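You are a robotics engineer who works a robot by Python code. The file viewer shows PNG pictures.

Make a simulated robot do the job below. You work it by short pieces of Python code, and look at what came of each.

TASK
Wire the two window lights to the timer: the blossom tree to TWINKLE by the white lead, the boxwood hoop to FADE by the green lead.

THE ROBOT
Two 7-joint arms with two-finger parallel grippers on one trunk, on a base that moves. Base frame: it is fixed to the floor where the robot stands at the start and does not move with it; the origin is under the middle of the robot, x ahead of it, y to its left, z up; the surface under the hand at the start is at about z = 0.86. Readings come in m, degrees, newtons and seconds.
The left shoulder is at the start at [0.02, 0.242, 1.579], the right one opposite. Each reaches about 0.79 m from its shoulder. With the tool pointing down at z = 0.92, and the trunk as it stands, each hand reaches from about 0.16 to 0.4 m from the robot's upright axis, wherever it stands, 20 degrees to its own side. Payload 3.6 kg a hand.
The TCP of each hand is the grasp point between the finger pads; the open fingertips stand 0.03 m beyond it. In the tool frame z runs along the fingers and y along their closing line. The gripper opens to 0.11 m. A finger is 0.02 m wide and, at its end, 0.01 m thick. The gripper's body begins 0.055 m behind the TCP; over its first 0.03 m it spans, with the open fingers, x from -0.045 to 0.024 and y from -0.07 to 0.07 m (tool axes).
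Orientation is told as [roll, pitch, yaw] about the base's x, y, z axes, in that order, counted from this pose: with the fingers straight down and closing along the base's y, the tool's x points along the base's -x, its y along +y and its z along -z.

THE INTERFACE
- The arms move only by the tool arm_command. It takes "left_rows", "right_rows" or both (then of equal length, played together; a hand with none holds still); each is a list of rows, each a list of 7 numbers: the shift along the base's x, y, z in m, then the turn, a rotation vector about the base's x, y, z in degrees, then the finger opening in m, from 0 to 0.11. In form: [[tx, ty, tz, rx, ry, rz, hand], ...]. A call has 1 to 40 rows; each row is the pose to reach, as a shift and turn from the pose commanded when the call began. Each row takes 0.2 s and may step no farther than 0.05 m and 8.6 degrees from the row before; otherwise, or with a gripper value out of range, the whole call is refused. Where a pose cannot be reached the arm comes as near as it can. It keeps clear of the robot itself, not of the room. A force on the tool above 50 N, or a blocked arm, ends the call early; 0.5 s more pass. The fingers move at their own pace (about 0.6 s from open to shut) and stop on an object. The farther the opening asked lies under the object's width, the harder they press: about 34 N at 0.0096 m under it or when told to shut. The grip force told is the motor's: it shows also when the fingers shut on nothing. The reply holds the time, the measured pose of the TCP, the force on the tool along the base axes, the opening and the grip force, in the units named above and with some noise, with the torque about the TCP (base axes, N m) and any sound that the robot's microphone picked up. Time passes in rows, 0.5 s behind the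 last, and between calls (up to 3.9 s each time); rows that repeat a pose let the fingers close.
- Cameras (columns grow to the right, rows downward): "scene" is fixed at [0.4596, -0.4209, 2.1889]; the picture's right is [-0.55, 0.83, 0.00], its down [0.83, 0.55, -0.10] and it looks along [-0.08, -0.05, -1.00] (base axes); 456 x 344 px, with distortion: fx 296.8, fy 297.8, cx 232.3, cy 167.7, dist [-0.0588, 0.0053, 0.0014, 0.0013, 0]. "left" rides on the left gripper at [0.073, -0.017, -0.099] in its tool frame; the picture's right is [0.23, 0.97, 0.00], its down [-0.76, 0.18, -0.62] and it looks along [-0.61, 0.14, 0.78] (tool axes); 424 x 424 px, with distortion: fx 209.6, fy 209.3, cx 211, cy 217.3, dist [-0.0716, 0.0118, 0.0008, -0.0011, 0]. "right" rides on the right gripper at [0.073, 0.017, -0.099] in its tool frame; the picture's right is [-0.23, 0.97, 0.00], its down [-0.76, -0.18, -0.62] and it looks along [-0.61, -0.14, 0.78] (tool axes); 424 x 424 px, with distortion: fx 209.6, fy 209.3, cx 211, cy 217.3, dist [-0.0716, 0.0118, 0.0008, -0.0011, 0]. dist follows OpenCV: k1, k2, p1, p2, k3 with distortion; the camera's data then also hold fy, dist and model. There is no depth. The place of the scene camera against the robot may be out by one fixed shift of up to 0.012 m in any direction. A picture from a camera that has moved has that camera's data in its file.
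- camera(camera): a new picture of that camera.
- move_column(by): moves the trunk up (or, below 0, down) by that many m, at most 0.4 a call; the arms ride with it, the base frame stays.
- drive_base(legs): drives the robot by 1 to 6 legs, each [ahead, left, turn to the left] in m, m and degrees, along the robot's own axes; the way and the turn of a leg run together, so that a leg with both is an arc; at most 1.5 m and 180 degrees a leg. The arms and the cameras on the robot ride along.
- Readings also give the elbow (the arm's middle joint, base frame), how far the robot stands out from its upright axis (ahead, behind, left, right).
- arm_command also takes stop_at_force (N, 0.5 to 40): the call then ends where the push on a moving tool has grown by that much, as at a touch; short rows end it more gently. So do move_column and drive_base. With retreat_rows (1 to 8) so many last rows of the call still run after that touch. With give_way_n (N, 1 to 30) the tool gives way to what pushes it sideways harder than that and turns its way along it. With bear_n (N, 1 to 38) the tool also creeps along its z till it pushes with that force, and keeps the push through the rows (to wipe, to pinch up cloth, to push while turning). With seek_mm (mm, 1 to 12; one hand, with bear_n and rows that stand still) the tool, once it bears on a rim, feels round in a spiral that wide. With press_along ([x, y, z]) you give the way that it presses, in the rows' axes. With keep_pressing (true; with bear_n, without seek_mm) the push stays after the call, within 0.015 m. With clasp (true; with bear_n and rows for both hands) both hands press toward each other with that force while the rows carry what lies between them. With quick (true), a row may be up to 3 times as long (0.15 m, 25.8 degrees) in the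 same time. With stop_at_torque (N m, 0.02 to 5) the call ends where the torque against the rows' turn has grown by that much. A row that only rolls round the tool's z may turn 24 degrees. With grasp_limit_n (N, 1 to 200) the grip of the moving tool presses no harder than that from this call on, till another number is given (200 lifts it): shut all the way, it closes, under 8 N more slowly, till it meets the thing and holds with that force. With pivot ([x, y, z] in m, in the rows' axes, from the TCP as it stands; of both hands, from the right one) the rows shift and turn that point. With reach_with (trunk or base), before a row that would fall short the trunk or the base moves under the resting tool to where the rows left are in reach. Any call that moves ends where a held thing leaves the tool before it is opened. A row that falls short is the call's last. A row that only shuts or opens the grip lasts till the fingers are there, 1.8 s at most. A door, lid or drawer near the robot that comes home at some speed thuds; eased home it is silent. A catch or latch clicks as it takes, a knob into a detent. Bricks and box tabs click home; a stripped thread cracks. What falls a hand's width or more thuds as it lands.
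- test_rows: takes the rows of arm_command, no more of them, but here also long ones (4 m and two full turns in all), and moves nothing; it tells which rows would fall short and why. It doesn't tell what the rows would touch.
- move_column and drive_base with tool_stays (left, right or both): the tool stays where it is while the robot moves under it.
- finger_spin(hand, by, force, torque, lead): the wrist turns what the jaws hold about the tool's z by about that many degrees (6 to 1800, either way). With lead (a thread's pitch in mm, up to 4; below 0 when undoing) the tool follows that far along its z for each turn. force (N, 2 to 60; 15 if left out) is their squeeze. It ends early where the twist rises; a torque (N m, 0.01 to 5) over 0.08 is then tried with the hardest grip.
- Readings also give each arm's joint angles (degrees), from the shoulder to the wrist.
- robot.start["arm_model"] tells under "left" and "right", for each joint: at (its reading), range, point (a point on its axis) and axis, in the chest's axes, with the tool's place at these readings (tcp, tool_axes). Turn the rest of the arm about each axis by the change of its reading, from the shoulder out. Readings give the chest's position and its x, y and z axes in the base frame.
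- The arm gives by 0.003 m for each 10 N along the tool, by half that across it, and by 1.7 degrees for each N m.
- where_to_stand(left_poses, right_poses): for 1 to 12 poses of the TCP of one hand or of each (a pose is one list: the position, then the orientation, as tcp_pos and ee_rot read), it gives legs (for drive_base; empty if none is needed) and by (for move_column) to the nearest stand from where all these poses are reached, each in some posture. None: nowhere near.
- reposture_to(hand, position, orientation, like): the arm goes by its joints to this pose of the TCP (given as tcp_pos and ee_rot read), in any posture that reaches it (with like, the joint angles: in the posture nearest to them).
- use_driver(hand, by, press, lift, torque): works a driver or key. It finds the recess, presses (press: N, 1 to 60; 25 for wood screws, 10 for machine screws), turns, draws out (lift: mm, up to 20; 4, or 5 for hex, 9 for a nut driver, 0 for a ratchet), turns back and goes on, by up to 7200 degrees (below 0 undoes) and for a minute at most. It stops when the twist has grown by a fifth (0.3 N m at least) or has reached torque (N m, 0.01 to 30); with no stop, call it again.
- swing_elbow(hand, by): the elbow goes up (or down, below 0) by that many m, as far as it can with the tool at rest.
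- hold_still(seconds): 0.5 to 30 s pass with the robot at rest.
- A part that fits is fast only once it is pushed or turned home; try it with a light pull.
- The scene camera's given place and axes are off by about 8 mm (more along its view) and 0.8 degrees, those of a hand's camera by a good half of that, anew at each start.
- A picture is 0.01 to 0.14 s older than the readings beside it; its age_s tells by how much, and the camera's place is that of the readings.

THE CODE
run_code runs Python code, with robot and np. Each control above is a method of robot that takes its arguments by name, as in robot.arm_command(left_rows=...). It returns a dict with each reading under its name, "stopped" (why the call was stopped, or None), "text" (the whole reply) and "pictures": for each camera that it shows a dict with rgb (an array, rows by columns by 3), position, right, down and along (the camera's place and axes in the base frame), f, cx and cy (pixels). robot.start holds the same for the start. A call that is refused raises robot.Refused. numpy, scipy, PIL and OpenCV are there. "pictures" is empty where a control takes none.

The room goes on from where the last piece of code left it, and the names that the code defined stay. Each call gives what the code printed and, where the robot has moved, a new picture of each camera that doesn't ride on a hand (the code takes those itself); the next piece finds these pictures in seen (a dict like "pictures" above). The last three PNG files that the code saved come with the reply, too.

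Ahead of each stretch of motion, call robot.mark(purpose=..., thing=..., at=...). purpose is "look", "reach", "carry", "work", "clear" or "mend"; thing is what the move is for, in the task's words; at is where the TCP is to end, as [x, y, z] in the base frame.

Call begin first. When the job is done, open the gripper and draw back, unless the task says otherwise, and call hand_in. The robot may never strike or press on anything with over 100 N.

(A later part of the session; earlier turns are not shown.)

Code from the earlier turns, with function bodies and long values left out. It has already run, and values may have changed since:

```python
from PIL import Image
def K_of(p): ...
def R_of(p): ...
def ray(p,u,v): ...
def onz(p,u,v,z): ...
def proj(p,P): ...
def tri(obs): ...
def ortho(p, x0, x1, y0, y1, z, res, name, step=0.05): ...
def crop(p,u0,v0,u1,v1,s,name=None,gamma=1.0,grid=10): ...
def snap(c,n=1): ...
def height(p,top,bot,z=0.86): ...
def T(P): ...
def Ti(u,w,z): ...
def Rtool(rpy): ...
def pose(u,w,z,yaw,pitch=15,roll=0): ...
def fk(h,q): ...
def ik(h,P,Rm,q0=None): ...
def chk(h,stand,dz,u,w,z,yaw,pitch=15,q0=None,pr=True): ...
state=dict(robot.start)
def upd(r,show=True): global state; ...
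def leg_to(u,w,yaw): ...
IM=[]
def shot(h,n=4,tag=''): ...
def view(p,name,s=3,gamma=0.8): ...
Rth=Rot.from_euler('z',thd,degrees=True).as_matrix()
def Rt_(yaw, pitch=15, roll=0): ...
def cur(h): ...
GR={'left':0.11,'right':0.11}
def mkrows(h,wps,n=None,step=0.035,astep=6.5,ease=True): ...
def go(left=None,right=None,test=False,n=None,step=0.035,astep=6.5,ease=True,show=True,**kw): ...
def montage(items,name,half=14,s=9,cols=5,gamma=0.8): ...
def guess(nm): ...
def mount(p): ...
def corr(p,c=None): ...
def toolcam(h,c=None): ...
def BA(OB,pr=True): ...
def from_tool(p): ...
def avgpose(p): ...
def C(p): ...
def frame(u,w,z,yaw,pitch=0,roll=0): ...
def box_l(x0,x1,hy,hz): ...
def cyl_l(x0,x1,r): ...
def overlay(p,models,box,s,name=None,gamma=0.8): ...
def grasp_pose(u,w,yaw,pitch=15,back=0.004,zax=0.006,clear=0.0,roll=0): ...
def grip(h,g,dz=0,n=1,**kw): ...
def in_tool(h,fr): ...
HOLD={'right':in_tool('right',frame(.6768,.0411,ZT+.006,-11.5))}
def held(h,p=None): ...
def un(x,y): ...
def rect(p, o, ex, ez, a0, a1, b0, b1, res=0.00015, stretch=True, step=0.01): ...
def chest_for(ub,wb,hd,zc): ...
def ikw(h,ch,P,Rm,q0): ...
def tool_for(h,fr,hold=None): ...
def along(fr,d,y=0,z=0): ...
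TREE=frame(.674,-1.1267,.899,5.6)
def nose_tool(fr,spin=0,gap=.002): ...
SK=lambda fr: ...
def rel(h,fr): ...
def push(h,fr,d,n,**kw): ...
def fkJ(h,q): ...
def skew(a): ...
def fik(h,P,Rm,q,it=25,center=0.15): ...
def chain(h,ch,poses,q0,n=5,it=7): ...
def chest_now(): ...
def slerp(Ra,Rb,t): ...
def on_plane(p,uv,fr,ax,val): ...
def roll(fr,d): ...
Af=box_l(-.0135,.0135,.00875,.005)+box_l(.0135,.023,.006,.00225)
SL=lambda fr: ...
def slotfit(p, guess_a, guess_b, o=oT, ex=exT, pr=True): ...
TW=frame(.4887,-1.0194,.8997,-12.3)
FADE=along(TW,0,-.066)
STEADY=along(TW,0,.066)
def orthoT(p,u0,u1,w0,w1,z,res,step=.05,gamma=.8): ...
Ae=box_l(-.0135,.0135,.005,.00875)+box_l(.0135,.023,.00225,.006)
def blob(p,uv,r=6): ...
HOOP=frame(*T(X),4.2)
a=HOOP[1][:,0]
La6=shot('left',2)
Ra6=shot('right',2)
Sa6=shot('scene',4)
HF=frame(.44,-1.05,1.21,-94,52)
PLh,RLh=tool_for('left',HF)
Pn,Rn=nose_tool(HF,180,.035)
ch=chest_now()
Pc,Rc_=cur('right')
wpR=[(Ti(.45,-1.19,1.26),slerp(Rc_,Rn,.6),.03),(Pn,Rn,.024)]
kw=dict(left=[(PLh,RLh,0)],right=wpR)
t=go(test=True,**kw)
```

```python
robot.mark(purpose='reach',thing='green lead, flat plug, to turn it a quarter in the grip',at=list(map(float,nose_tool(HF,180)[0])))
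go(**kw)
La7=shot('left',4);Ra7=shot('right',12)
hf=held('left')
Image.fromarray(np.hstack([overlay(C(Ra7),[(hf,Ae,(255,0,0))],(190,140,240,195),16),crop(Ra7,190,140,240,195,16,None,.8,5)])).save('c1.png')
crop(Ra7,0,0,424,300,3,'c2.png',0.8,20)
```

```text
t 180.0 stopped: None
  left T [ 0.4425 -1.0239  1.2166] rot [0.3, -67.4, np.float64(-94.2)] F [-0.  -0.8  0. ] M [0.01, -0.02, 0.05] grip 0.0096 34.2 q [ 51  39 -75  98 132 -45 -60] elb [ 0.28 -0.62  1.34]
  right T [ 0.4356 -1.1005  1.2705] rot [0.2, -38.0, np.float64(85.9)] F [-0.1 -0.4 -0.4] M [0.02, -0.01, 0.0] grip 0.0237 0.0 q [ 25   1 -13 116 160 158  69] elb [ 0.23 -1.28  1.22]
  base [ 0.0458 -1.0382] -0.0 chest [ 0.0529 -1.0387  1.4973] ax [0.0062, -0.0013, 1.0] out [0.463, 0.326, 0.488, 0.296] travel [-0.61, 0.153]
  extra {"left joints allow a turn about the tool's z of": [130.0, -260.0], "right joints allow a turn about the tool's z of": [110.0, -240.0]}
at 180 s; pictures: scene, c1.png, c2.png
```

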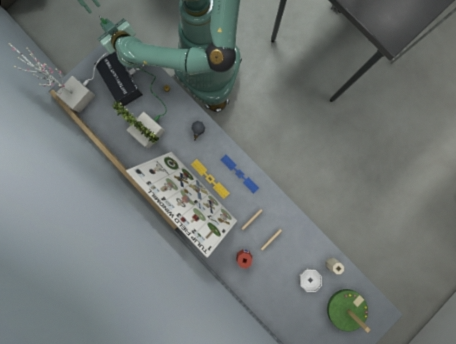

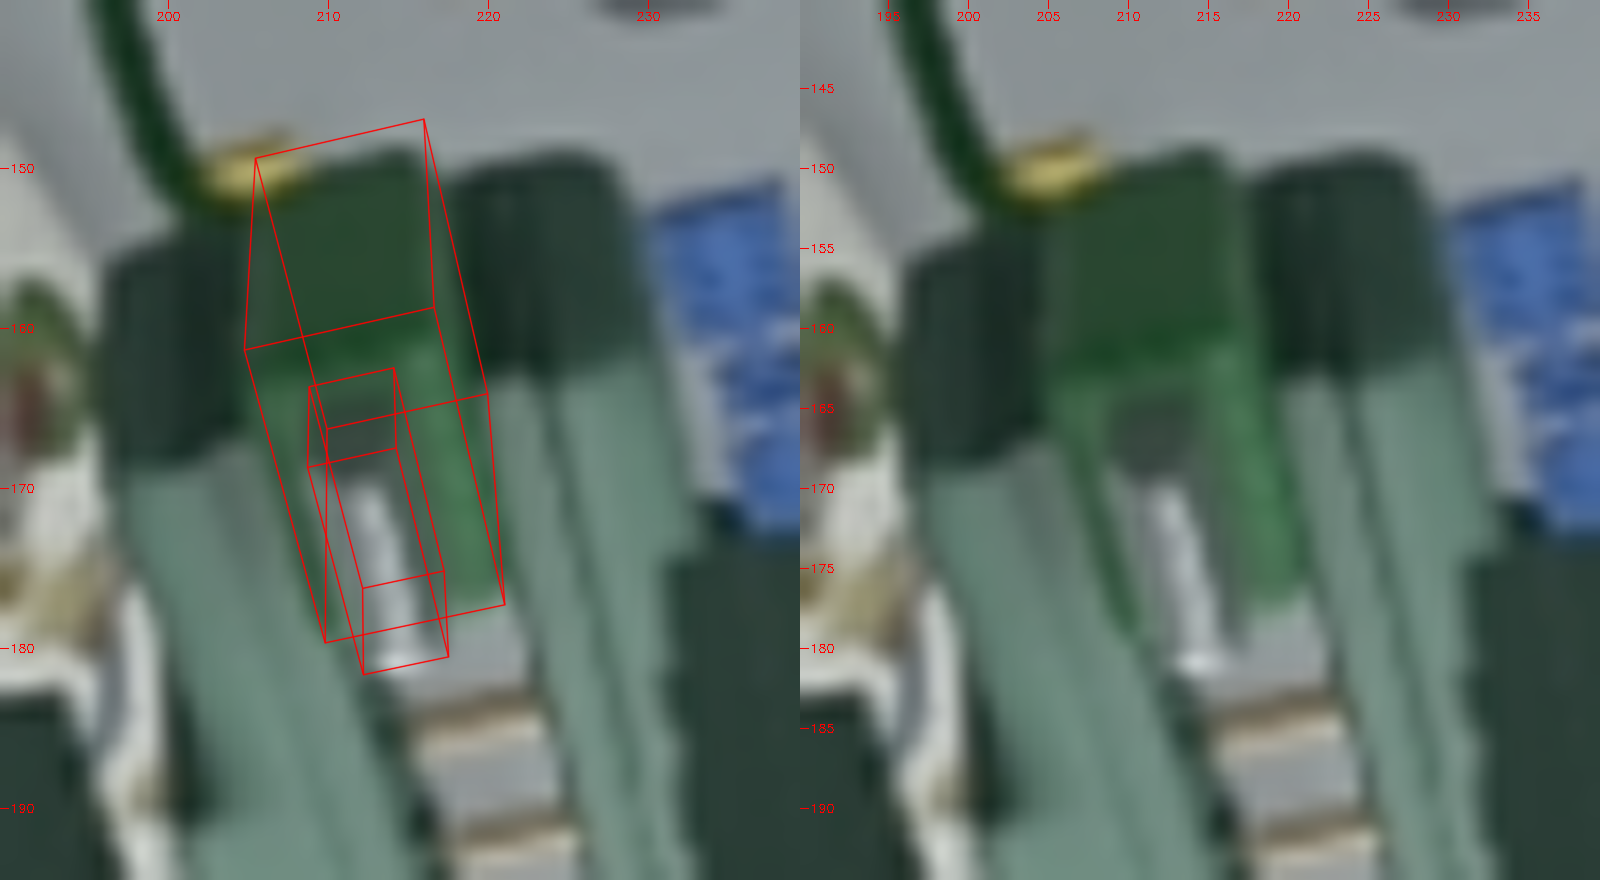

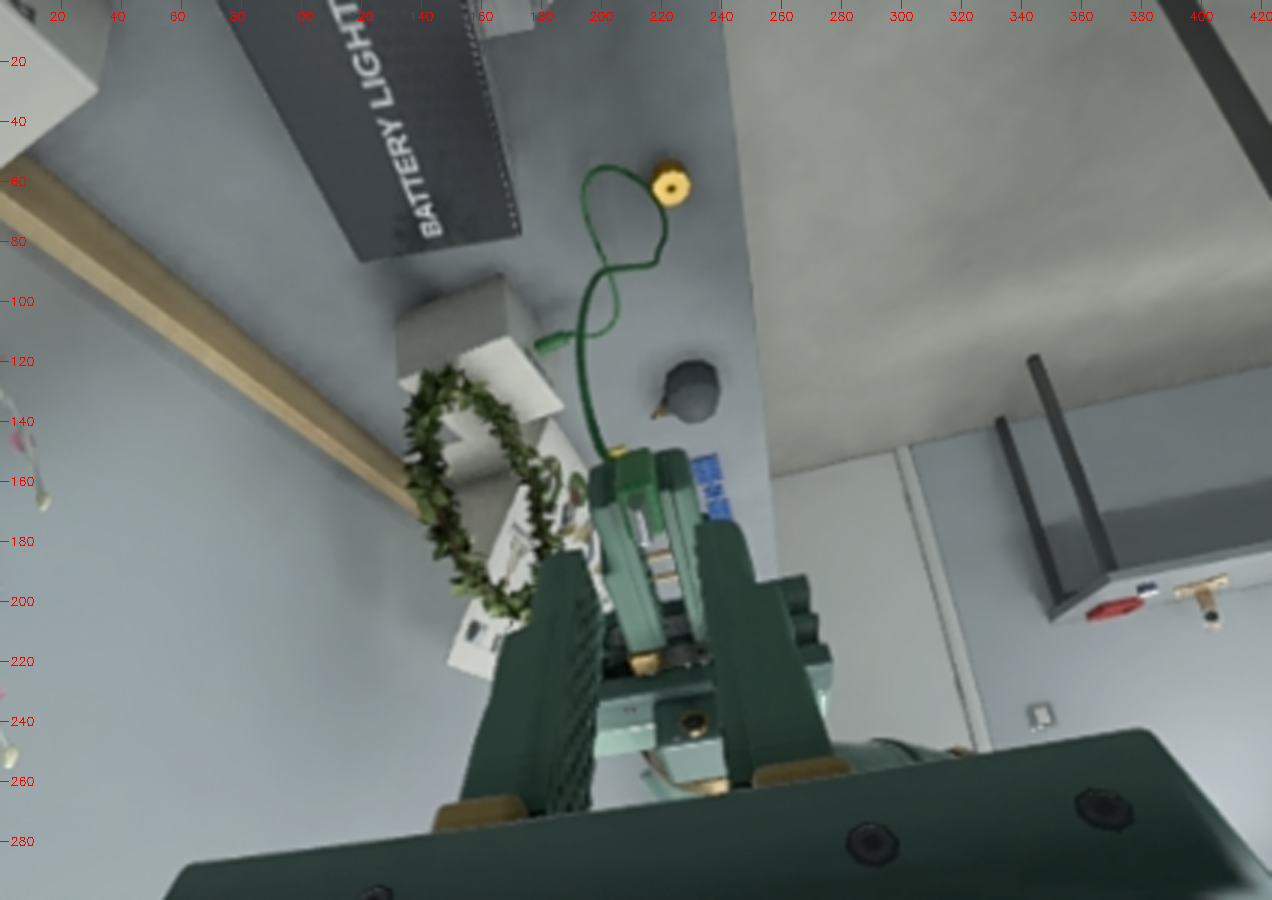

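```python
hf=along(held('left'),0,0,.0008)
Pn,Rn=nose_tool(hf,180,.0015)
kw=dict(right=[(Pn,Rn,.018)]); t=go(test=True,**kw)
if 'every row' in t:
    go(step=.012,show=False,**kw)
    robot.mark(purpose='work',thing='green lead, flat plug: quarter turn in the grip',at=list(map(float,Pn)))
    if state['stopped'] is None and np.linalg.norm(state['right_wrist_force'])<3:
        grip('right',0,0,3)
    Ra8=shot('right',8)
    overlay(C(Ra8),[(held('left'),Ae,(255,0,0))],(175,145,255,225),10,'c1.png')
```

```text
3 rows: every row is in reach
t 182.6 stopped: None
  left T [ 0.4429 -1.0236  1.2165] rot [0.0, -67.4, np.float64(-94.0)] F [ 2.3  1.2 -0.9] M [0.07, 0.09, 0.07] grip 0.0096 33.8 q [ 51  39 -75  98 133 -45 -60] elb [ 0.28 -0.62  1.34]
  right T [ 0.4392 -1.0774  1.2494] rot [-0.1, -37.8, np.float64(86.4)] F [-2.1 -0.8 -0.1] M [-0.01, 0.01, 0.07] grip 0.0033 34.2 q [ 22  -4 -13 112 157 152  68] elb [ 0.21 -1.25  1.22]
  base [ 0.0458 -1.0382] -0.0 chest [ 0.0528 -1.0388  1.4973] ax [0.0062, -0.0013, 1.0] out [0.463, 0.326, 0.488, 0.299] travel [-0.61, 0.153]
  extra {'left_mean force': [1.82, 0.32, -0.67], 'right_mean force': [-1.58, -0.3, 0.4], "right joints allow a turn about the tool's z of": [40.0, -240.0]}
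at 183 s; pictures: scene, c1.png
```

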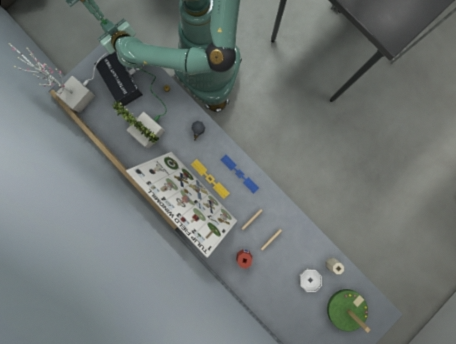

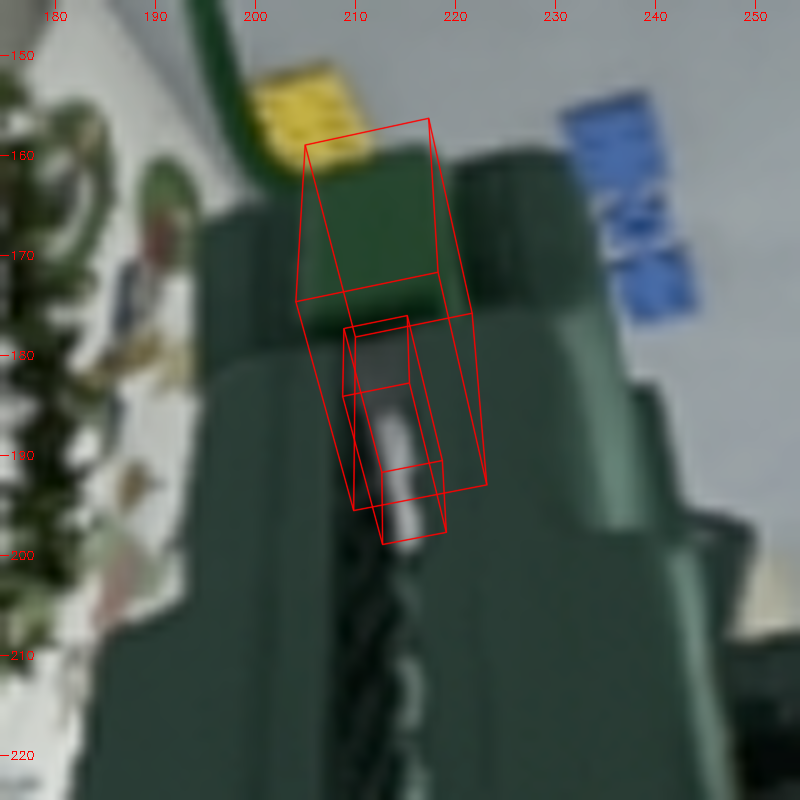

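```python
hf=along(held('left'),0,0,.001)
HOLD['right']=in_tool('right',hf); print(HOLD['right'][0]); HOLD['right'][0][1]=0
tgt=roll(along(held('left'),0,0,.003),-90)
Pq,Rq=tool_for('right',tgt)
kw=dict(right=[(Pq,Rq,0)]); t=go(test=True,astep=7,**kw)
if 'every row' in t:
    upd(robot.arm_command(left_rows=[[0,0,0,0,0,0,.032]]*2),False); GR['left']=.032
    go(astep=7,**kw)
    La9=shot('left',8);Ra9=shot('right',8)
    Image.fromarray(np.hstack([overlay(C(Ra9),[(held('right'),Ae,(255,0,0))],(165,135,265,235),8),overlay(C(La9),[(held('right'),Ae,(255,0,0))],(160,140,260,240),8)])).save('c1.png')
    print(in_tool('left',held('right')))
```

```text
[ 1.49124108e-03 -9.93188213e-05  4.78172092e-02]
17 rows: every row is in reach
t 187.2 stopped: None
  left T [ 0.4415 -1.0228  1.2182] rot [0.0, -67.4, np.float64(-93.9)] F [ 0.2 -0.3  0. ] M [0.01, 0.02, 0.01] grip 0.0316 0.0 q [ 51  39 -75  98 132 -45 -60] elb [ 0.28 -0.62  1.34]
  right T [ 0.4395 -1.0767  1.2489] rot [37.7, -0.4, np.float64(-3.9)] F [ 0.2 -0.5  0.4] M [-0.01, -0.02, 0.01] grip 0.0033 34.3 q [ 21 -10  -9 112 141 163 143] elb [ 0.2  -1.22  1.22]
  base [ 0.0458 -1.0382] -0.0 chest [ 0.0528 -1.0388  1.4975] ax [0.0061, -0.0013, 1.0] out [0.463, 0.326, 0.488, 0.303] travel [-0.61, 0.153]
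  extra {"right joints allow a turn about the tool's z of": [0.0, -330.0]}
(array([-0.00289701,  0.0004627 ,  0.02554843]), array([[-9.65993576e-01,  2.58508723e-01, -5.44526337e-03],
       [-5.52292553e-03,  4.25785412e-04,  9.99984658e-01],
       [ 2.58507075e-01,  9.66008830e-01,  1.01641845e-03]]))
at 187 s; pictures: scene, c1.png
```

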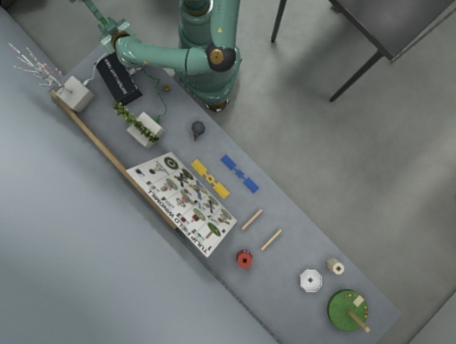

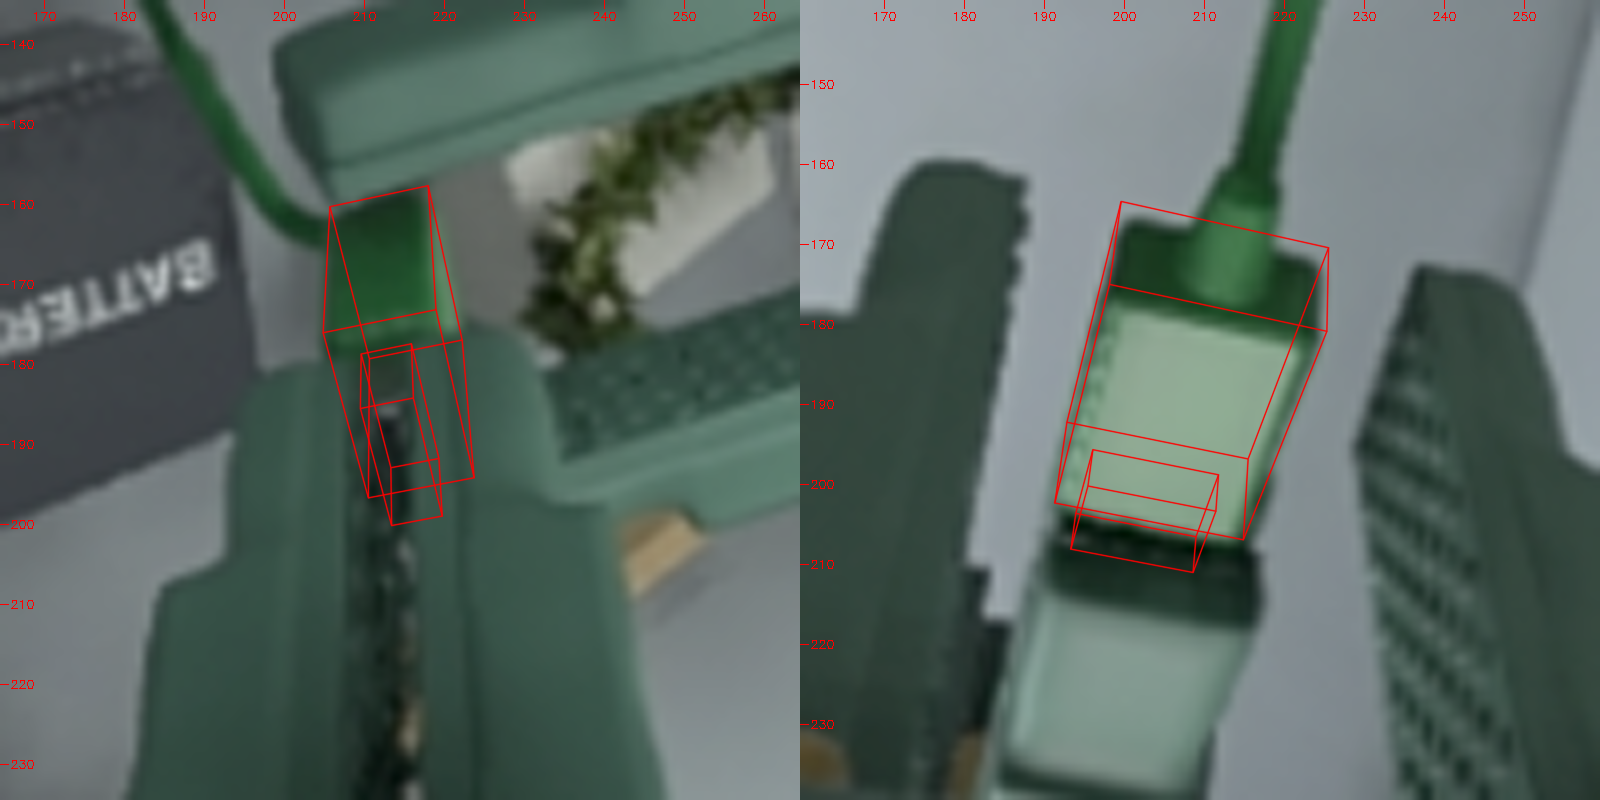

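```python
import inspect
robot.mark(purpose='reach',thing='flat plug of the green lead',at=list(map(float,state['left_tcp_pos'])))
r=grip('left',0,0,3)
print(state['left_grip_width'])
if abs(state['left_grip_width']-.0168)<.002:
    Rp=in_tool('left',roll(held('right'),90)); HOLD['left']=(np.array([Rp[0][0],0,Rp[0][2]]),Rp[1]); print(Rp)
pl=shot('left'); pr=shot('right')
a=overlay(C(pl),[(held('left'),Af,(255,0,0))],(130,130,290,290),5)
b=overlay(C(pr),[(held('left'),Af,(255,0,0))],(130,130,290,290),5)
Image.fromarray(np.hstack([a,b])).save('a.png')
```

```text
t 188.2 stopped: None
  left T [ 0.4419 -1.0227  1.2178] rot [-0.1, -67.4, np.float64(-93.9)] F [-0.6  0.2  0.7] M [-0.02, 0.0, -0.03] grip 0.017 33.4 q [ 51  39 -75  98 133 -45 -60] elb [ 0.28 -0.63  1.34]
  right T [ 0.4397 -1.0766  1.2488] rot [37.6, -0.6, np.float64(-3.7)] F [0.5 0.2 0.4] M [-0.03, 0.03, 0.0] grip 0.0033 33.9 q [ 21 -10  -9 112 141 163 143] elb [ 0.2  -1.22  1.22]
  base [ 0.0458 -1.0382] -0.0 chest [ 0.0528 -1.0388  1.4975] ax [0.0062, -0.0013, 1.0] out [0.463, 0.326, 0.488, 0.303] travel [-0.61, 0.153]
  extra {'left_mean force': [-0.43, 0.46, 0.14], 'right_mean force': [0.51, -0.13, -0.11], "left joints allow a turn about the tool's z of": [130.0, -260.0]}
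0.017
(array([-0.00317193,  0.00034637,  0.02557086]), array([[-0.96643067, -0.00733285, -0.25682287],
       [-0.00572786,  0.99995912, -0.00699694],
       [ 0.25686368, -0.00529102, -0.96643316]]))
at 188 s; pictures: scene, a.png
```

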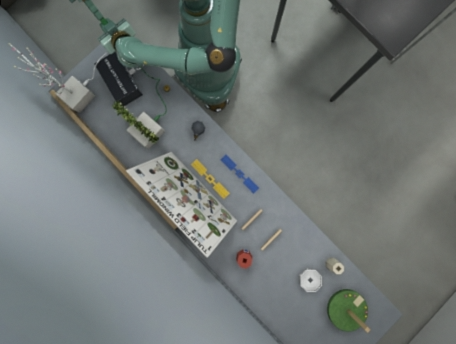

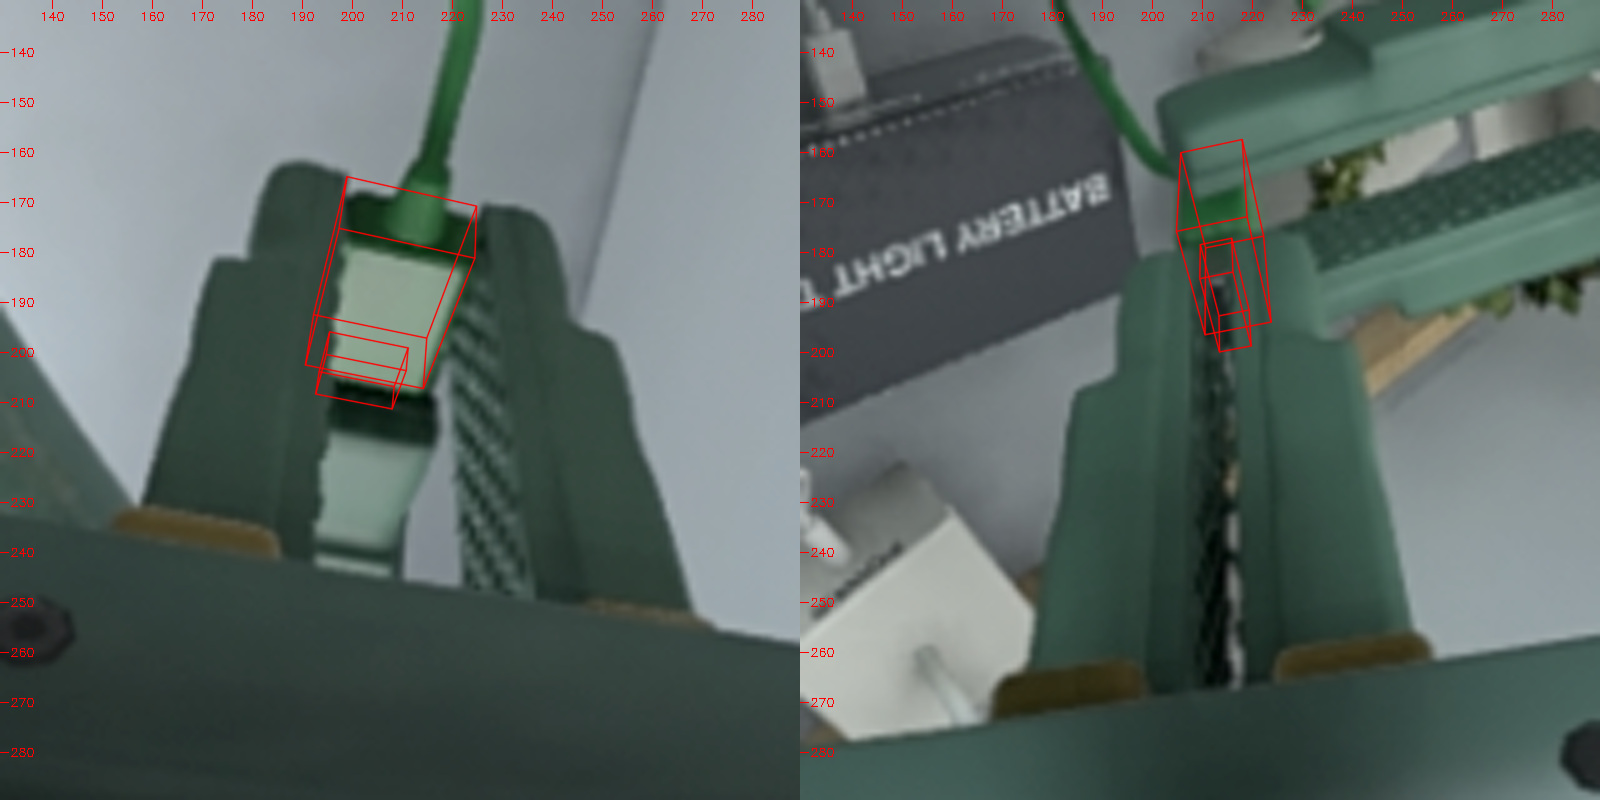

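```python
P,Rm=cur('right'); Pg=P-0.04*Rm[:,2]
robot.mark(purpose='clear',thing='flat plug of the green lead',at=list(map(float,Pg)))
r=grip('right',.02,0,2)
r=go(right=[(Pg,Rm,.03)],step=.02)
pl=shot('left'); pr=shot('right')
a=overlay(C(pl),[(held('left'),Af,(255,0,0))],(160,140,260,240),8)
u,v=proj(C(pr),held('left')[0][None])[0].astype(int)
b=overlay(C(pr),[(held('left'),Af,(255,0,0))],(u-50,v-50,u+50,v+50),8)
Image.fromarray(np.hstack([a,b])).save('a.png')
Image.fromarray(np.hstack([crop(pl,0,0,424,424,2,None,.8),crop(pr,0,0,424,424,2,None,.8)])).save('b.png')
print([(p['id'],p['h'],p['tag'],p.get('grip')) for p in IM[-70:]])
```

```text
t 189.0 stopped: None
  left T [ 0.4418 -1.0232  1.2182] rot [-0.1, -67.4, np.float64(-93.9)] F [-0.2 -0.  -0.1] M [0.02, -0.04, 0.03] grip 0.017 33.9 q [ 51  39 -75  98 132 -45 -60] elb [ 0.28 -0.62  1.34]
  right T [ 0.4391 -1.0764  1.2491] rot [37.6, -0.6, np.float64(-3.7)] F [-0.3 -0.3 -0.4] M [0.0, -0.03, -0.03] grip 0.0201 0.0 q [ 21 -10  -9 112 141 163 143] elb [ 0.2  -1.22  1.22]
  base [ 0.0458 -1.0382] -0.0 chest [ 0.0529 -1.0387  1.4975] ax [0.0062, -0.0013, 1.0] out [0.463, 0.326, 0.488, 0.303] travel [-0.61, 0.153]
  extra {'left_mean force': [-0.33, -0.11, 0.17], 'right_mean force': [0.1, -0.03, -0.19], "right joints allow a turn about the tool's z of": [0.0, -330.0]}
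t 190.8 stopped: None
  left T [ 0.4417 -1.0232  1.2183] rot [-0.1, -67.4, np.float64(-93.9)] F [-0.1 -0.6 -0.2] M [0.0, -0.03, 0.02] grip 0.017 33.6 q [ 51  39 -75  98 132 -45 -60] elb [ 0.28 -0.62  1.34]
  right T [ 0.4377 -1.1012  1.2805] rot [37.4, -0.5, np.float64(-3.4)] F [0.1 0.2 0. ] M [-0.01, -0.01, 0.02] grip 0.0331 0.0 q [ 26   0 -12 116 152 165 151] elb [ 0.23 -1.27  1.23]
  base [ 0.0458 -1.0382] -0.0 chest [ 0.0527 -1.0388  1.4975] ax [0.0061, -0.0013, 1.0] out [0.463, 0.326, 0.487, 0.295] travel [-0.61, 0.153]
  extra {"right joints allow a turn about the tool's z of": [20.0, -330.0]}
[(34, 'left', '', 0.0095), (35, 'right', '', 0.0117), (36, 'scene', '', None), (37, 'left', '', 0.0095), (38, 'right', '', 0.0237), (39, 'right', '', 0.0237), (40, 'left', '', 0.0095), (41, 'right', '', 0.0176), (42, 'right', '', 0.0034), (43, 'left', '', 0.0317), (44, 'right', '', 0.0034), (45, 'left', '', 0.0168), (46, 'right', '', 0.0297), (47, 'left', '', 0.0167), (48, 'right', '', 0.0297), (49, 'left', '', 0.0167), (50, 'right', '', 0.0297), (51, 'left', '', 0.0167), (52, 'right', '', 0.0297), (53, 'left', '', 0.0167), (54, 'right', '', 0.0297), (55, 'scene', '', None), (56, 'left', '', 0.0317), (57, 'right', '', 0.0297), (58, 'right', '', 0.0297), (59, 'left', '', 0.0317), (60, 'right', '', 0.0029), (61, 'right', '', 0.0029), (62, 'left', '', 0.0317), (63, 'right', '', 0.0028), (64, 'left', '', 0.0317), (65, 'right', '', 0.0028), (66, 'left', '', 0.0317), (67, 'right', '', 0.0028), (68, 'left', '', 0.0317), (69, 'right', '', 0.0027), (70, 'left', '', 0.0317), (71, 'right', '', 0.0295), (72, 'right', '', 0.0295), (73, 'left', '', 0.0317), (74, 'right', '', 0.0116), (75, 'left', '', 0.0317), (76, 'left', '', 0.0306), (77, 'right', '', 0.0116), (78, 'left', '', 0.0096), (79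, 'left', '', 0.0096), (80, 'right', '', 0.0116), (81, 'left', '', 0.0096), (82, 'right', '', 0.0116), (83, 'left', '', 0.0096), (84, 'right', '', 0.0116), (85, 'right', '', 0.0116), (86, 'left', '', 0.0096), (87, 'right', '', 0.0116), (88, 'left', '', 0.0096), (89, 'left', '', 0.0096), (90, 'right', '', 0.0295), (91, 'scene', '', None), (92, 'left', '', 0.0096), (93, 'right', '', 0.0295), (94, 'scene', '', None), (95, 'left', '', 0.0096), (96, 'right', '', 0.0237), (97, 'right', '', 0.0033), (98, 'left', '', 0.0316), (99, 'right', '', 0.0033), (100, 'left', '', 0.017), (101, 'right', '', 0.0033), (102, 'left', '', 0.017), (103, 'right', '', 0.0331)]
at 191 s; pictures: scene, a.png, b.png
```

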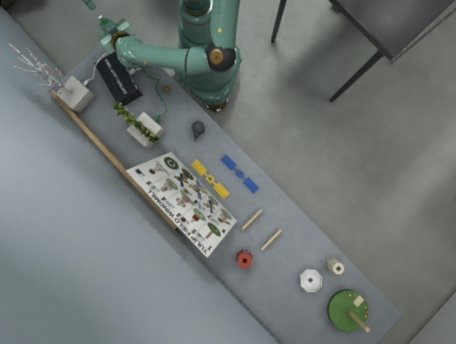

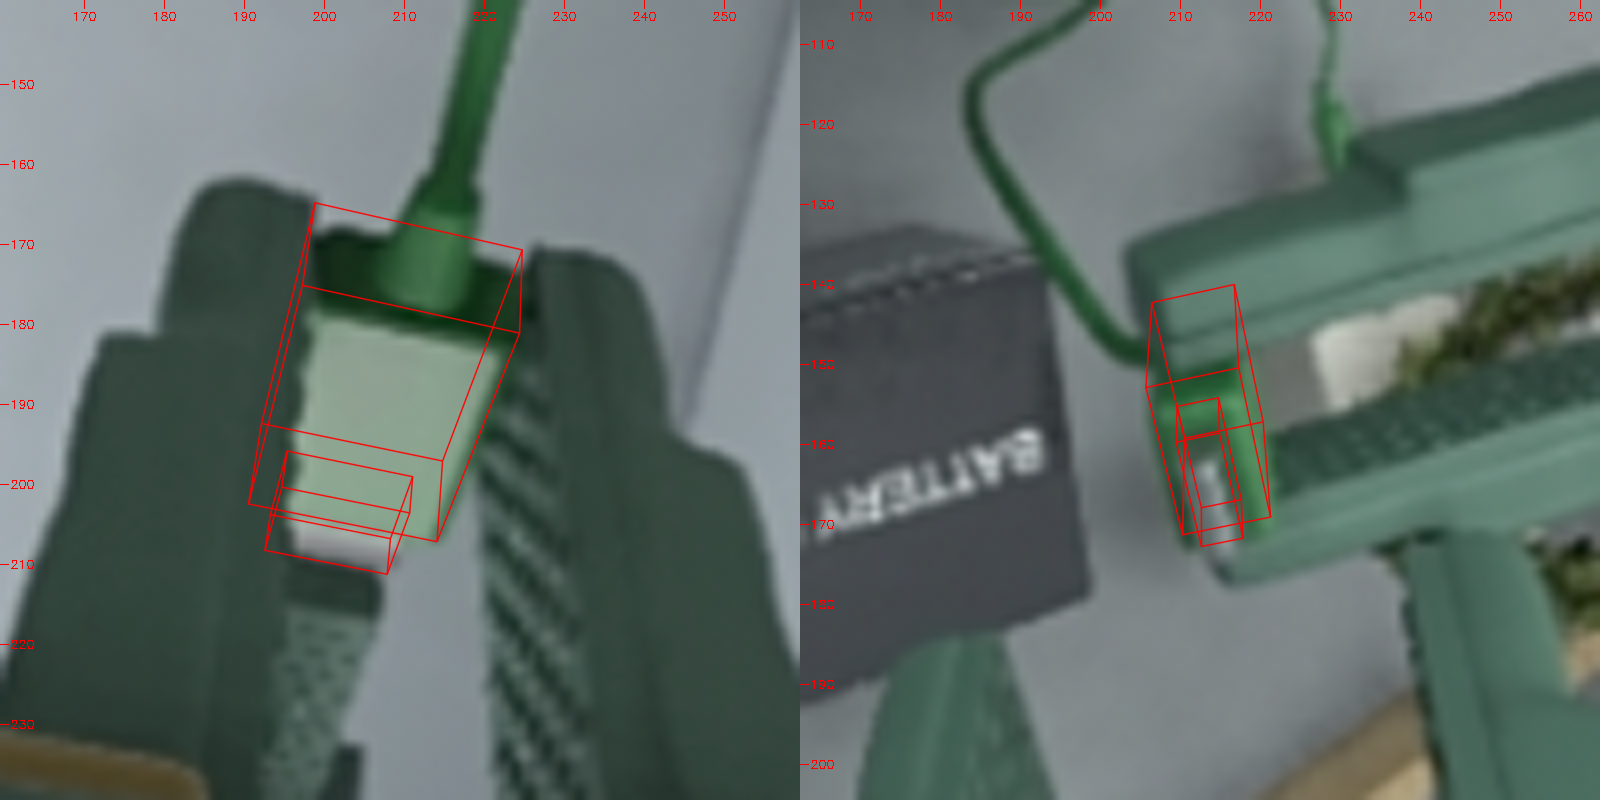

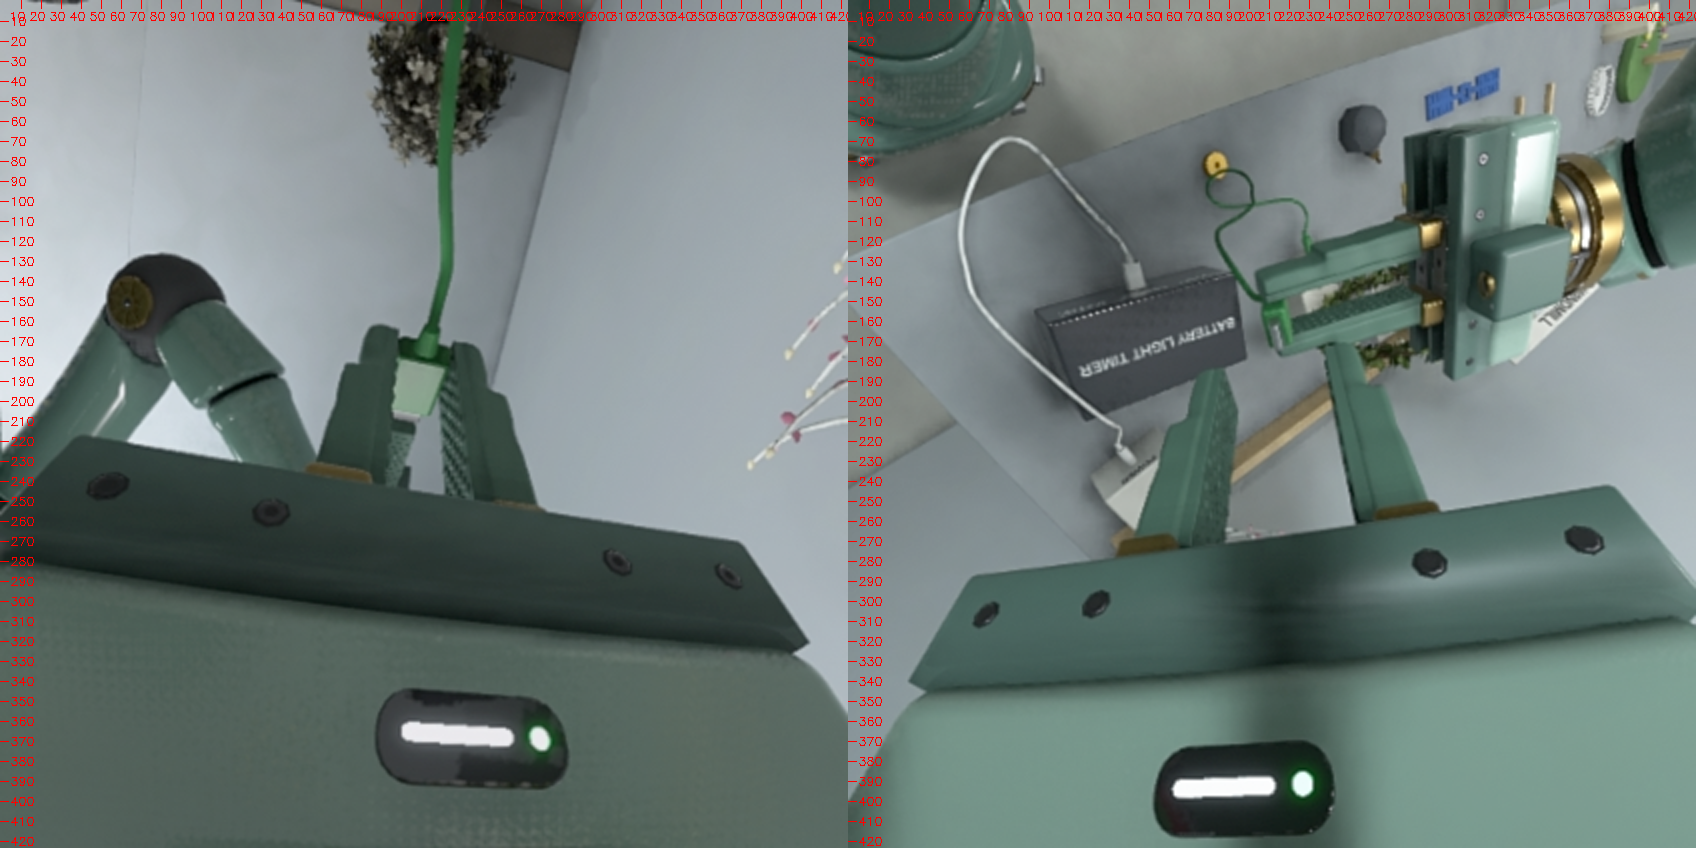

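```python
print(HOLD['left'])
print([ (i,IM[i]['h'],T(IM[i]['tcp']).round(4),IM[i]['rot']) for i in (45,46,47,49,51,53,102,103)])
Hw=(np.array([-0.0039,0.001,0.0246]),HOLD['left'][1])
def heldp(p,H): 
    R=Rtool(p['rot']); return p['tcp']+R@H[0],R@H[1]
ims=[]
for (l,r_) in ((45,46),(102,103)):
    fr=heldp(IM[l],Hw)
    a=overlay(C(IM[l]),[(fr,Af,(255,0,0))],(180,155,240,220),9)
    a0=crop(IM[l],180,155,240,220,9,None,.8)
    u,v=proj(C(IM[r_]),fr[0][None])[0].astype(int)
    b=overlay(C(IM[r_]),[(fr,Af,(255,0,0))],(u-25,v-30,u+25,v+35),9)
    b0=crop(IM[r_],u-25,v-30,u+25,v+35,9,None,.8)
    ims.append(np.hstack([a0,a,b0,b]))
Image.fromarray(np.vstack(ims)).save('a.png')
```

```text
(array([-0.00317193,  0.        ,  0.02557086]), array([[-0.96643067, -0.00733285, -0.25682287],
       [-0.00572786,  0.99995912, -0.00699694],
       [ 0.25686368, -0.00529102, -0.96643316]]))
[(45, 'left', array([ 0.4782, -0.973 ,  1.0375]), array([  -0.5,  -67. , -106.1])), (46, 'right', array([ 0.4723, -1.052 ,  1.0988]), array([ 37.9,   0. , -16.3])), (47, 'left', array([ 0.4319, -1.0082,  0.9511]), array([  0.7, -14.6, -24.7])), (49, 'left', array([ 0.45  , -1.0115,  0.9218]), array([ -0.1, -14.5, -24.5])), (51, 'left', array([ 0.4588, -1.0143,  0.9228]), array([  0.4, -14.6, -24.5])), (53, 'left', array([ 0.4665, -1.0152,  0.924 ]), array([  0.7, -14.2, -24.6])), (102, 'left', array([ 0.4417, -1.0232,  1.2183]), array([-1.000e-01, -6.740e+01, -1.065e+02])), (103, 'right', array([ 0.4377, -1.1012,  1.2805]), array([ 37.4,  -0.5, -16. ]))]
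at 191 s; pictures: a.png
```

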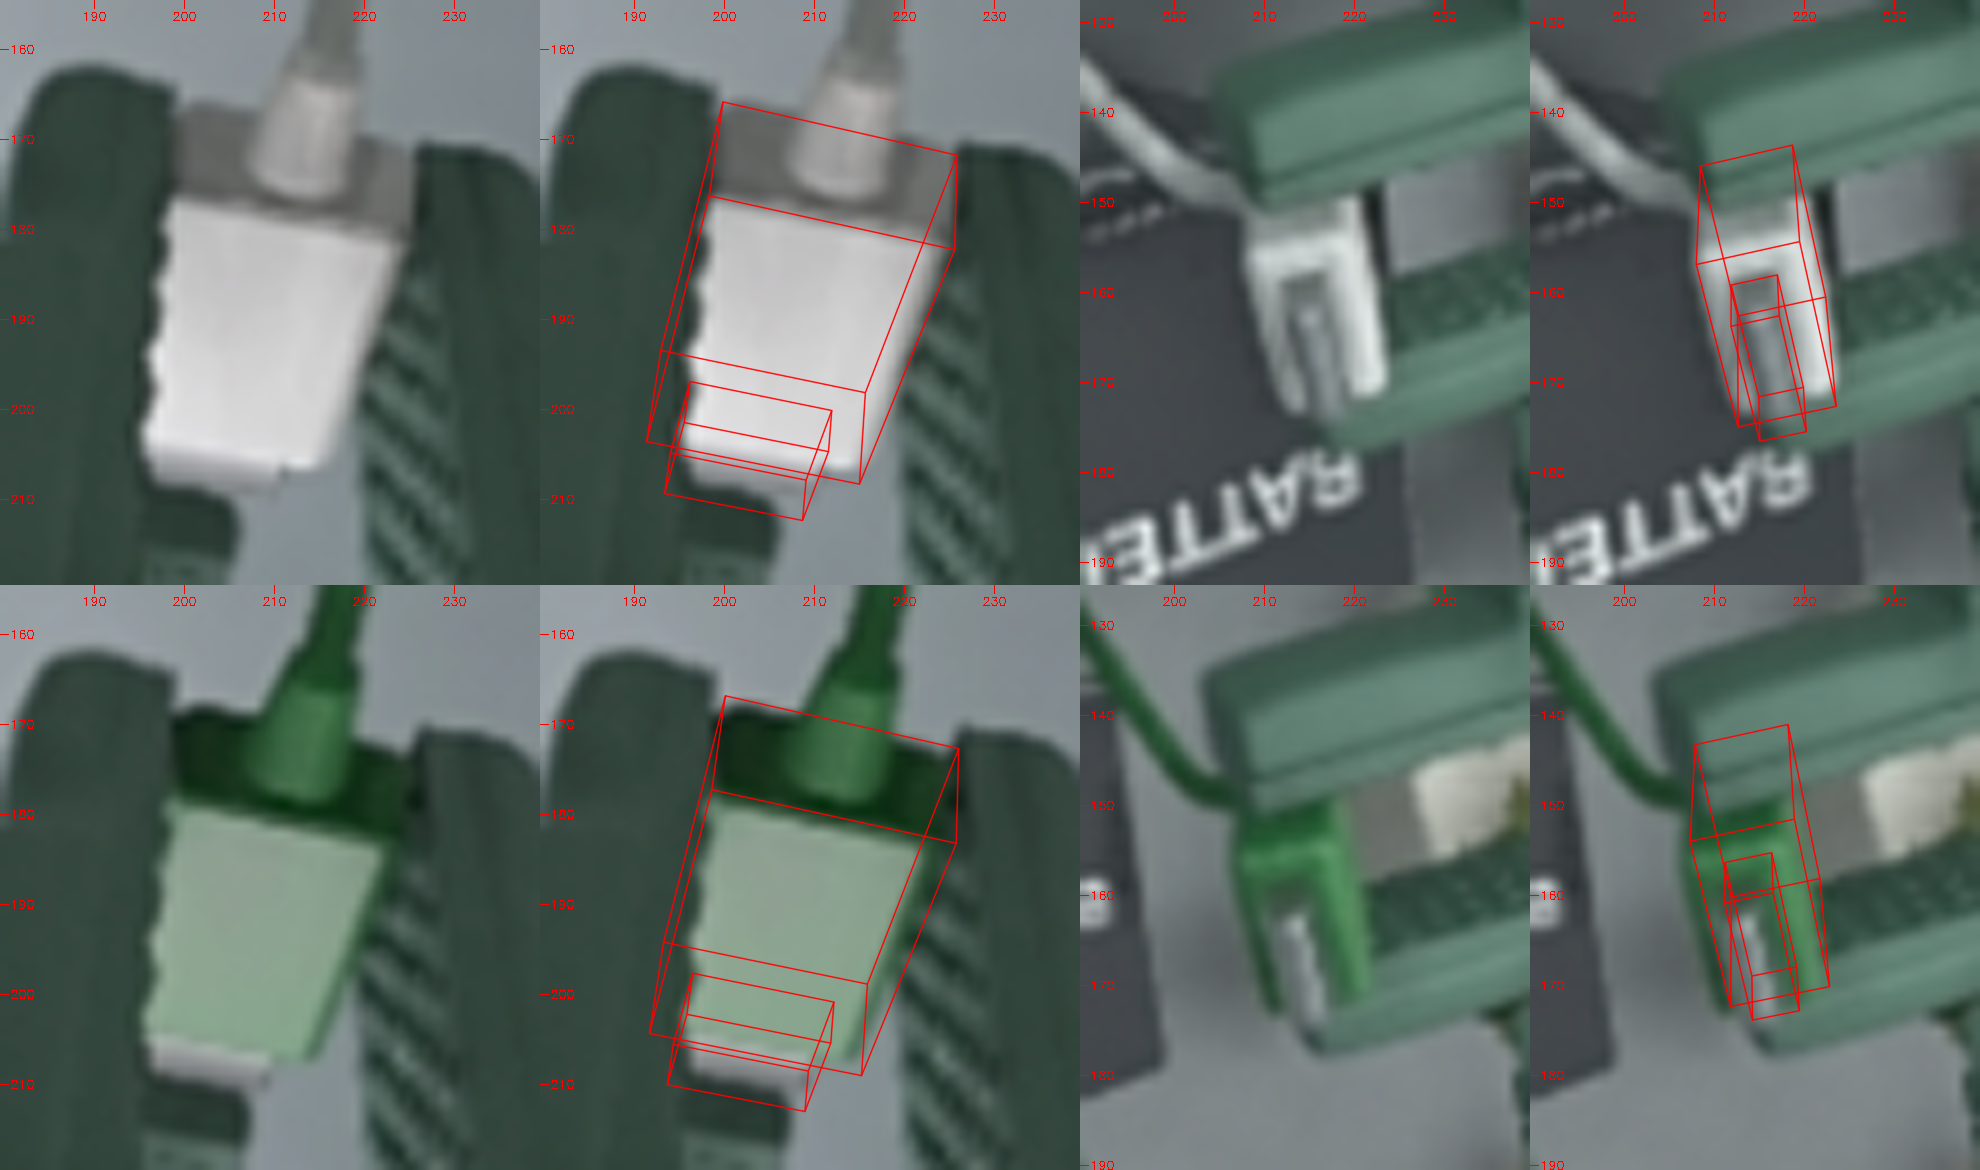

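```python
HOLD['left']=(np.array([-0.0051,0.001,0.0250]),HOLD['left'][1])
for n,f in (('TW',TW),('FADE',FADE),('STEADY',STEADY),('TREE',TREE),('HOOP',HOOP)): print(n,T(f[0]).round(4),(Rth.T@f[1][:,0]).round(3))
ps=shot('scene',8)
a=crop(ps,70,20,220,170,6,None,.8); b=crop(pr,150,50,300,200,6,None,.8)
Image.fromarray(np.hstack([a,b])).save('a.png')
```

```text
TW [ 0.4887 -1.0194  0.8997] [ 0.977 -0.213  0.   ]
FADE [ 0.4746 -1.0839  0.8997] [ 0.977 -0.213  0.   ]
STEADY [ 0.5028 -0.9549  0.8997] [ 0.977 -0.213  0.   ]
TREE [ 0.674  -1.1267  0.899 ] [0.995 0.098 0.   ]
HOOP [ 0.5568 -0.7765  0.8989] [0.997 0.073 0.   ]
at 191 s; pictures: a.png
```

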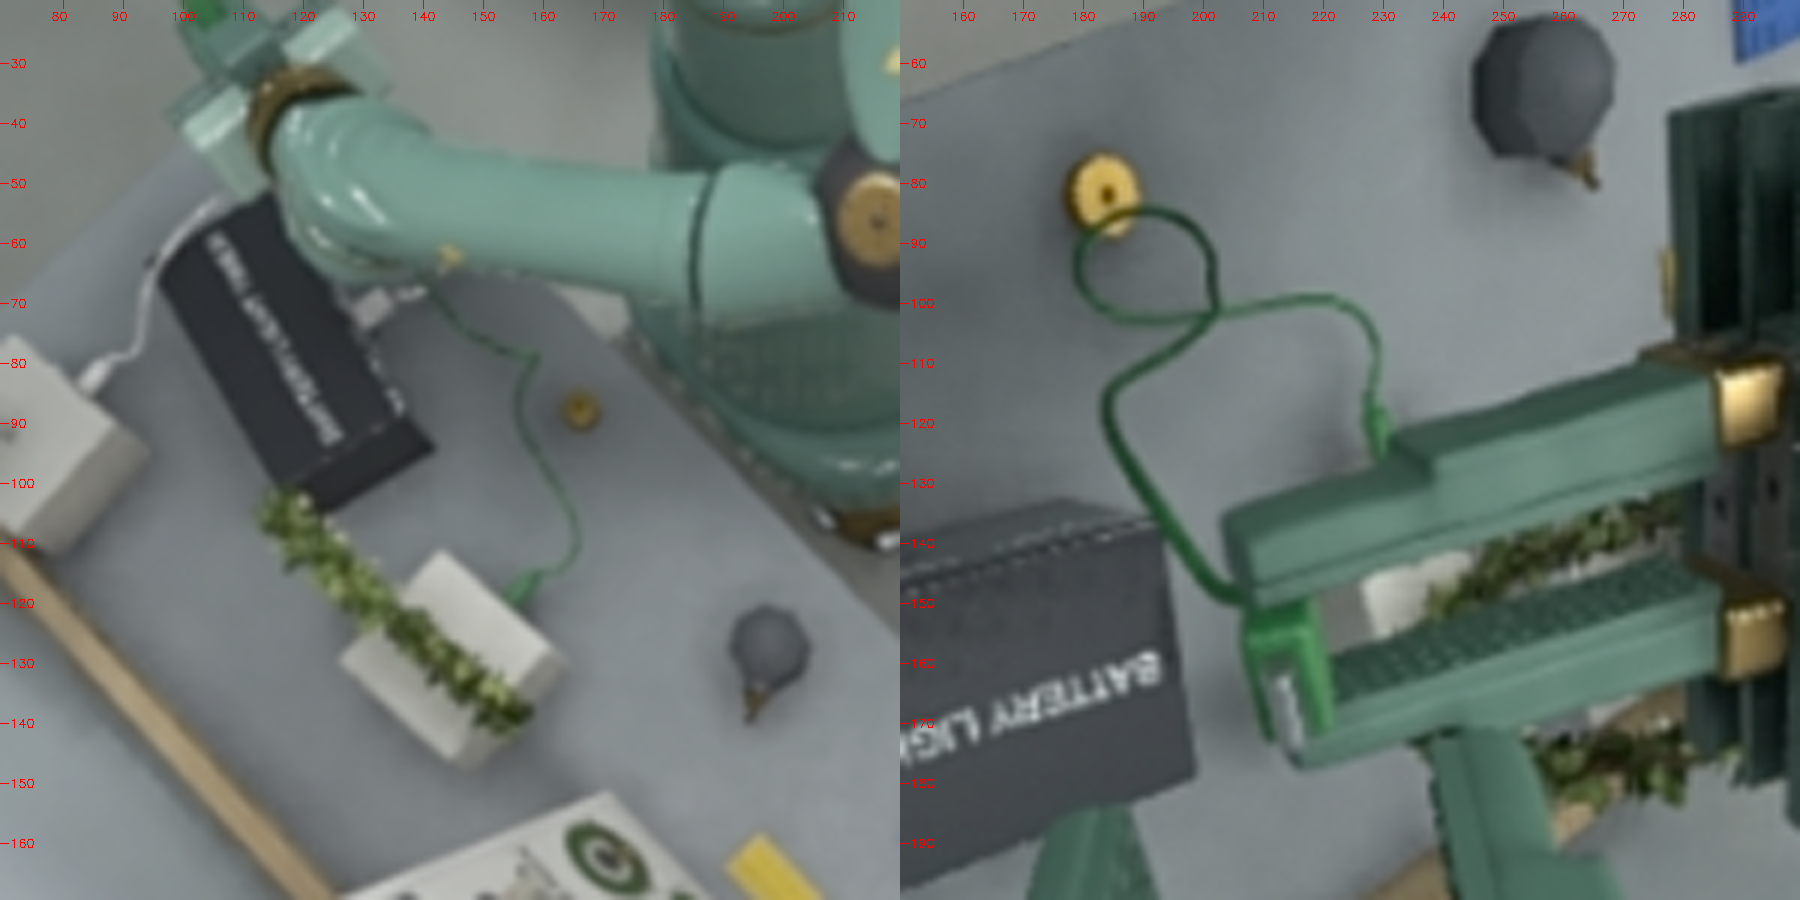

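```python
from scipy.interpolate import splprep,splev
cr=np.array([(229,122),(228.3,116),(229,108),(226,102),(219,99),(211,100.3),(202,102),(192,103.3),(184,101.5),(179,94.5),(181,87.5),(188,84.5),(196,86),(201,92),(202,100),(198,104.5),(191,109),(185,114),(184,119),(188,128),(194,138),(200,147),(205,150)],float)
cs=np.array([(156,117),(159,115),(163,114),(165.5,110),(164,103),(160,96),(156.5,90),(155.8,85),(157.5,80.5),(158.5,78.5),(155,78.3),(150,76),(145,72),(141,67.5)],float)
def dens(c,n):
    t,_=splprep(c.T,s=0,k=2); return np.array(splev(np.linspace(0,1,n),t)).T
A=dens(cr,50); B=dens(cs,200); Cr=C(pr); Cs=C(ps)
for a in A[::2]:
    best=[]
    for j,b in enumerate(B):
        X,e=tri([(Cr,*a),(Cs,*b)]); best.append((np.linalg.norm(e[0])+np.linalg.norm(e[1]),j,T(X)))
    es=np.array([b[0] for b in best]); idx=[j for j in range(200) if es[j]<1.5 and es[j]<=es[max(0,j-8):j+9].min()]
    print(a.round(0),[(best[j][1],best[j][2].round(3).tolist()) for j in idx][:3])
print('plug',T(held('left')[0]))
print('nut',T(onz(Cs,166,87.7,.872)),T(onz(Cr,183.5,82,.872)))
```

```text
[229. 122.] [(1, [0.537, -0.786, 0.908])]
[228. 115.] [(13, [0.52, -0.782, 0.907])]
[229. 108.] [(25, [0.504, -0.775, 0.906]), (199, [0.449, -0.912, 1.077])]
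[225. 101.] [(37, [0.486, -0.782, 0.906]), (179, [0.446, -0.896, 1.052])]
[219.  99.] [(50, [0.474, -0.799, 0.903]), (51, [0.474, -0.8, 0.905]), (85, [0.463, -0.833, 0.949])]
[211. 100.] [(46, [0.476, -0.803, 0.878]), (93, [0.46, -0.848, 0.943]), (94, [0.46, -0.849, 0.944])]
[204. 102.] [(43, [0.477, -0.808, 0.852]), (91, [0.46, -0.854, 0.923]), (92, [0.46, -0.855, 0.924])]
[197. 103.] [(41, [0.478, -0.815, 0.827]), (93, [0.459, -0.864, 0.908]), (94, [0.459, -0.865, 0.909])]
[190. 103.] [(42, [0.476, -0.825, 0.805]), (94, [0.457, -0.873, 0.89]), (95, [0.457, -0.874, 0.892])]
[183. 101.] [(59, [0.463, -0.848, 0.814]), (60, [0.462, -0.849, 0.815]), (61, [0.462, -0.85, 0.817])]
[179.  95.] [(124, [0.43, -0.902, 0.907]), (149, [0.426, -0.914, 0.929])]
[181.  88.] [(133, [0.416, -0.901, 0.921]), (141, [0.416, -0.904, 0.928])]
[187.  85.] [(137, [0.414, -0.894, 0.94]), (138, [0.414, -0.895, 0.94])]
[194.  85.] [(140, [0.417, -0.889, 0.957])]
[200.  90.] [(128, [0.429, -0.881, 0.959]), (145, [0.426, -0.888, 0.971]), (146, [0.427, -0.889, 0.972])]
[202.  97.] [(115, [0.445, -0.874, 0.951]), (159, [0.437, -0.899, 0.989])]
[200. 103.] [(39, [0.48, -0.811, 0.832]), (92, [0.46, -0.861, 0.912]), (93, [0.46, -0.862, 0.914])]
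[194. 107.] [(31, [0.49, -0.816, 0.802]), (190, [0.443, -0.935, 1.008])]
[187. 111.] [(25, [0.5, -0.824, 0.774]), (199, [0.443, -0.95, 1.008])]
[184. 117.] [(15, [0.514, -0.835, 0.762])]
[186. 124.] [(3, [0.533, -0.84, 0.767])]
[190. 131.] []
[193. 137.] []
[197. 143.] []
[202. 148.] []
plug [ 0.441  -1.0483  1.2134]
nut [ 0.4127 -0.8693  0.872 ] [ 0.4138 -0.8623  0.872 ]
at 191 s; pictures: none, as the robot has not moved
```

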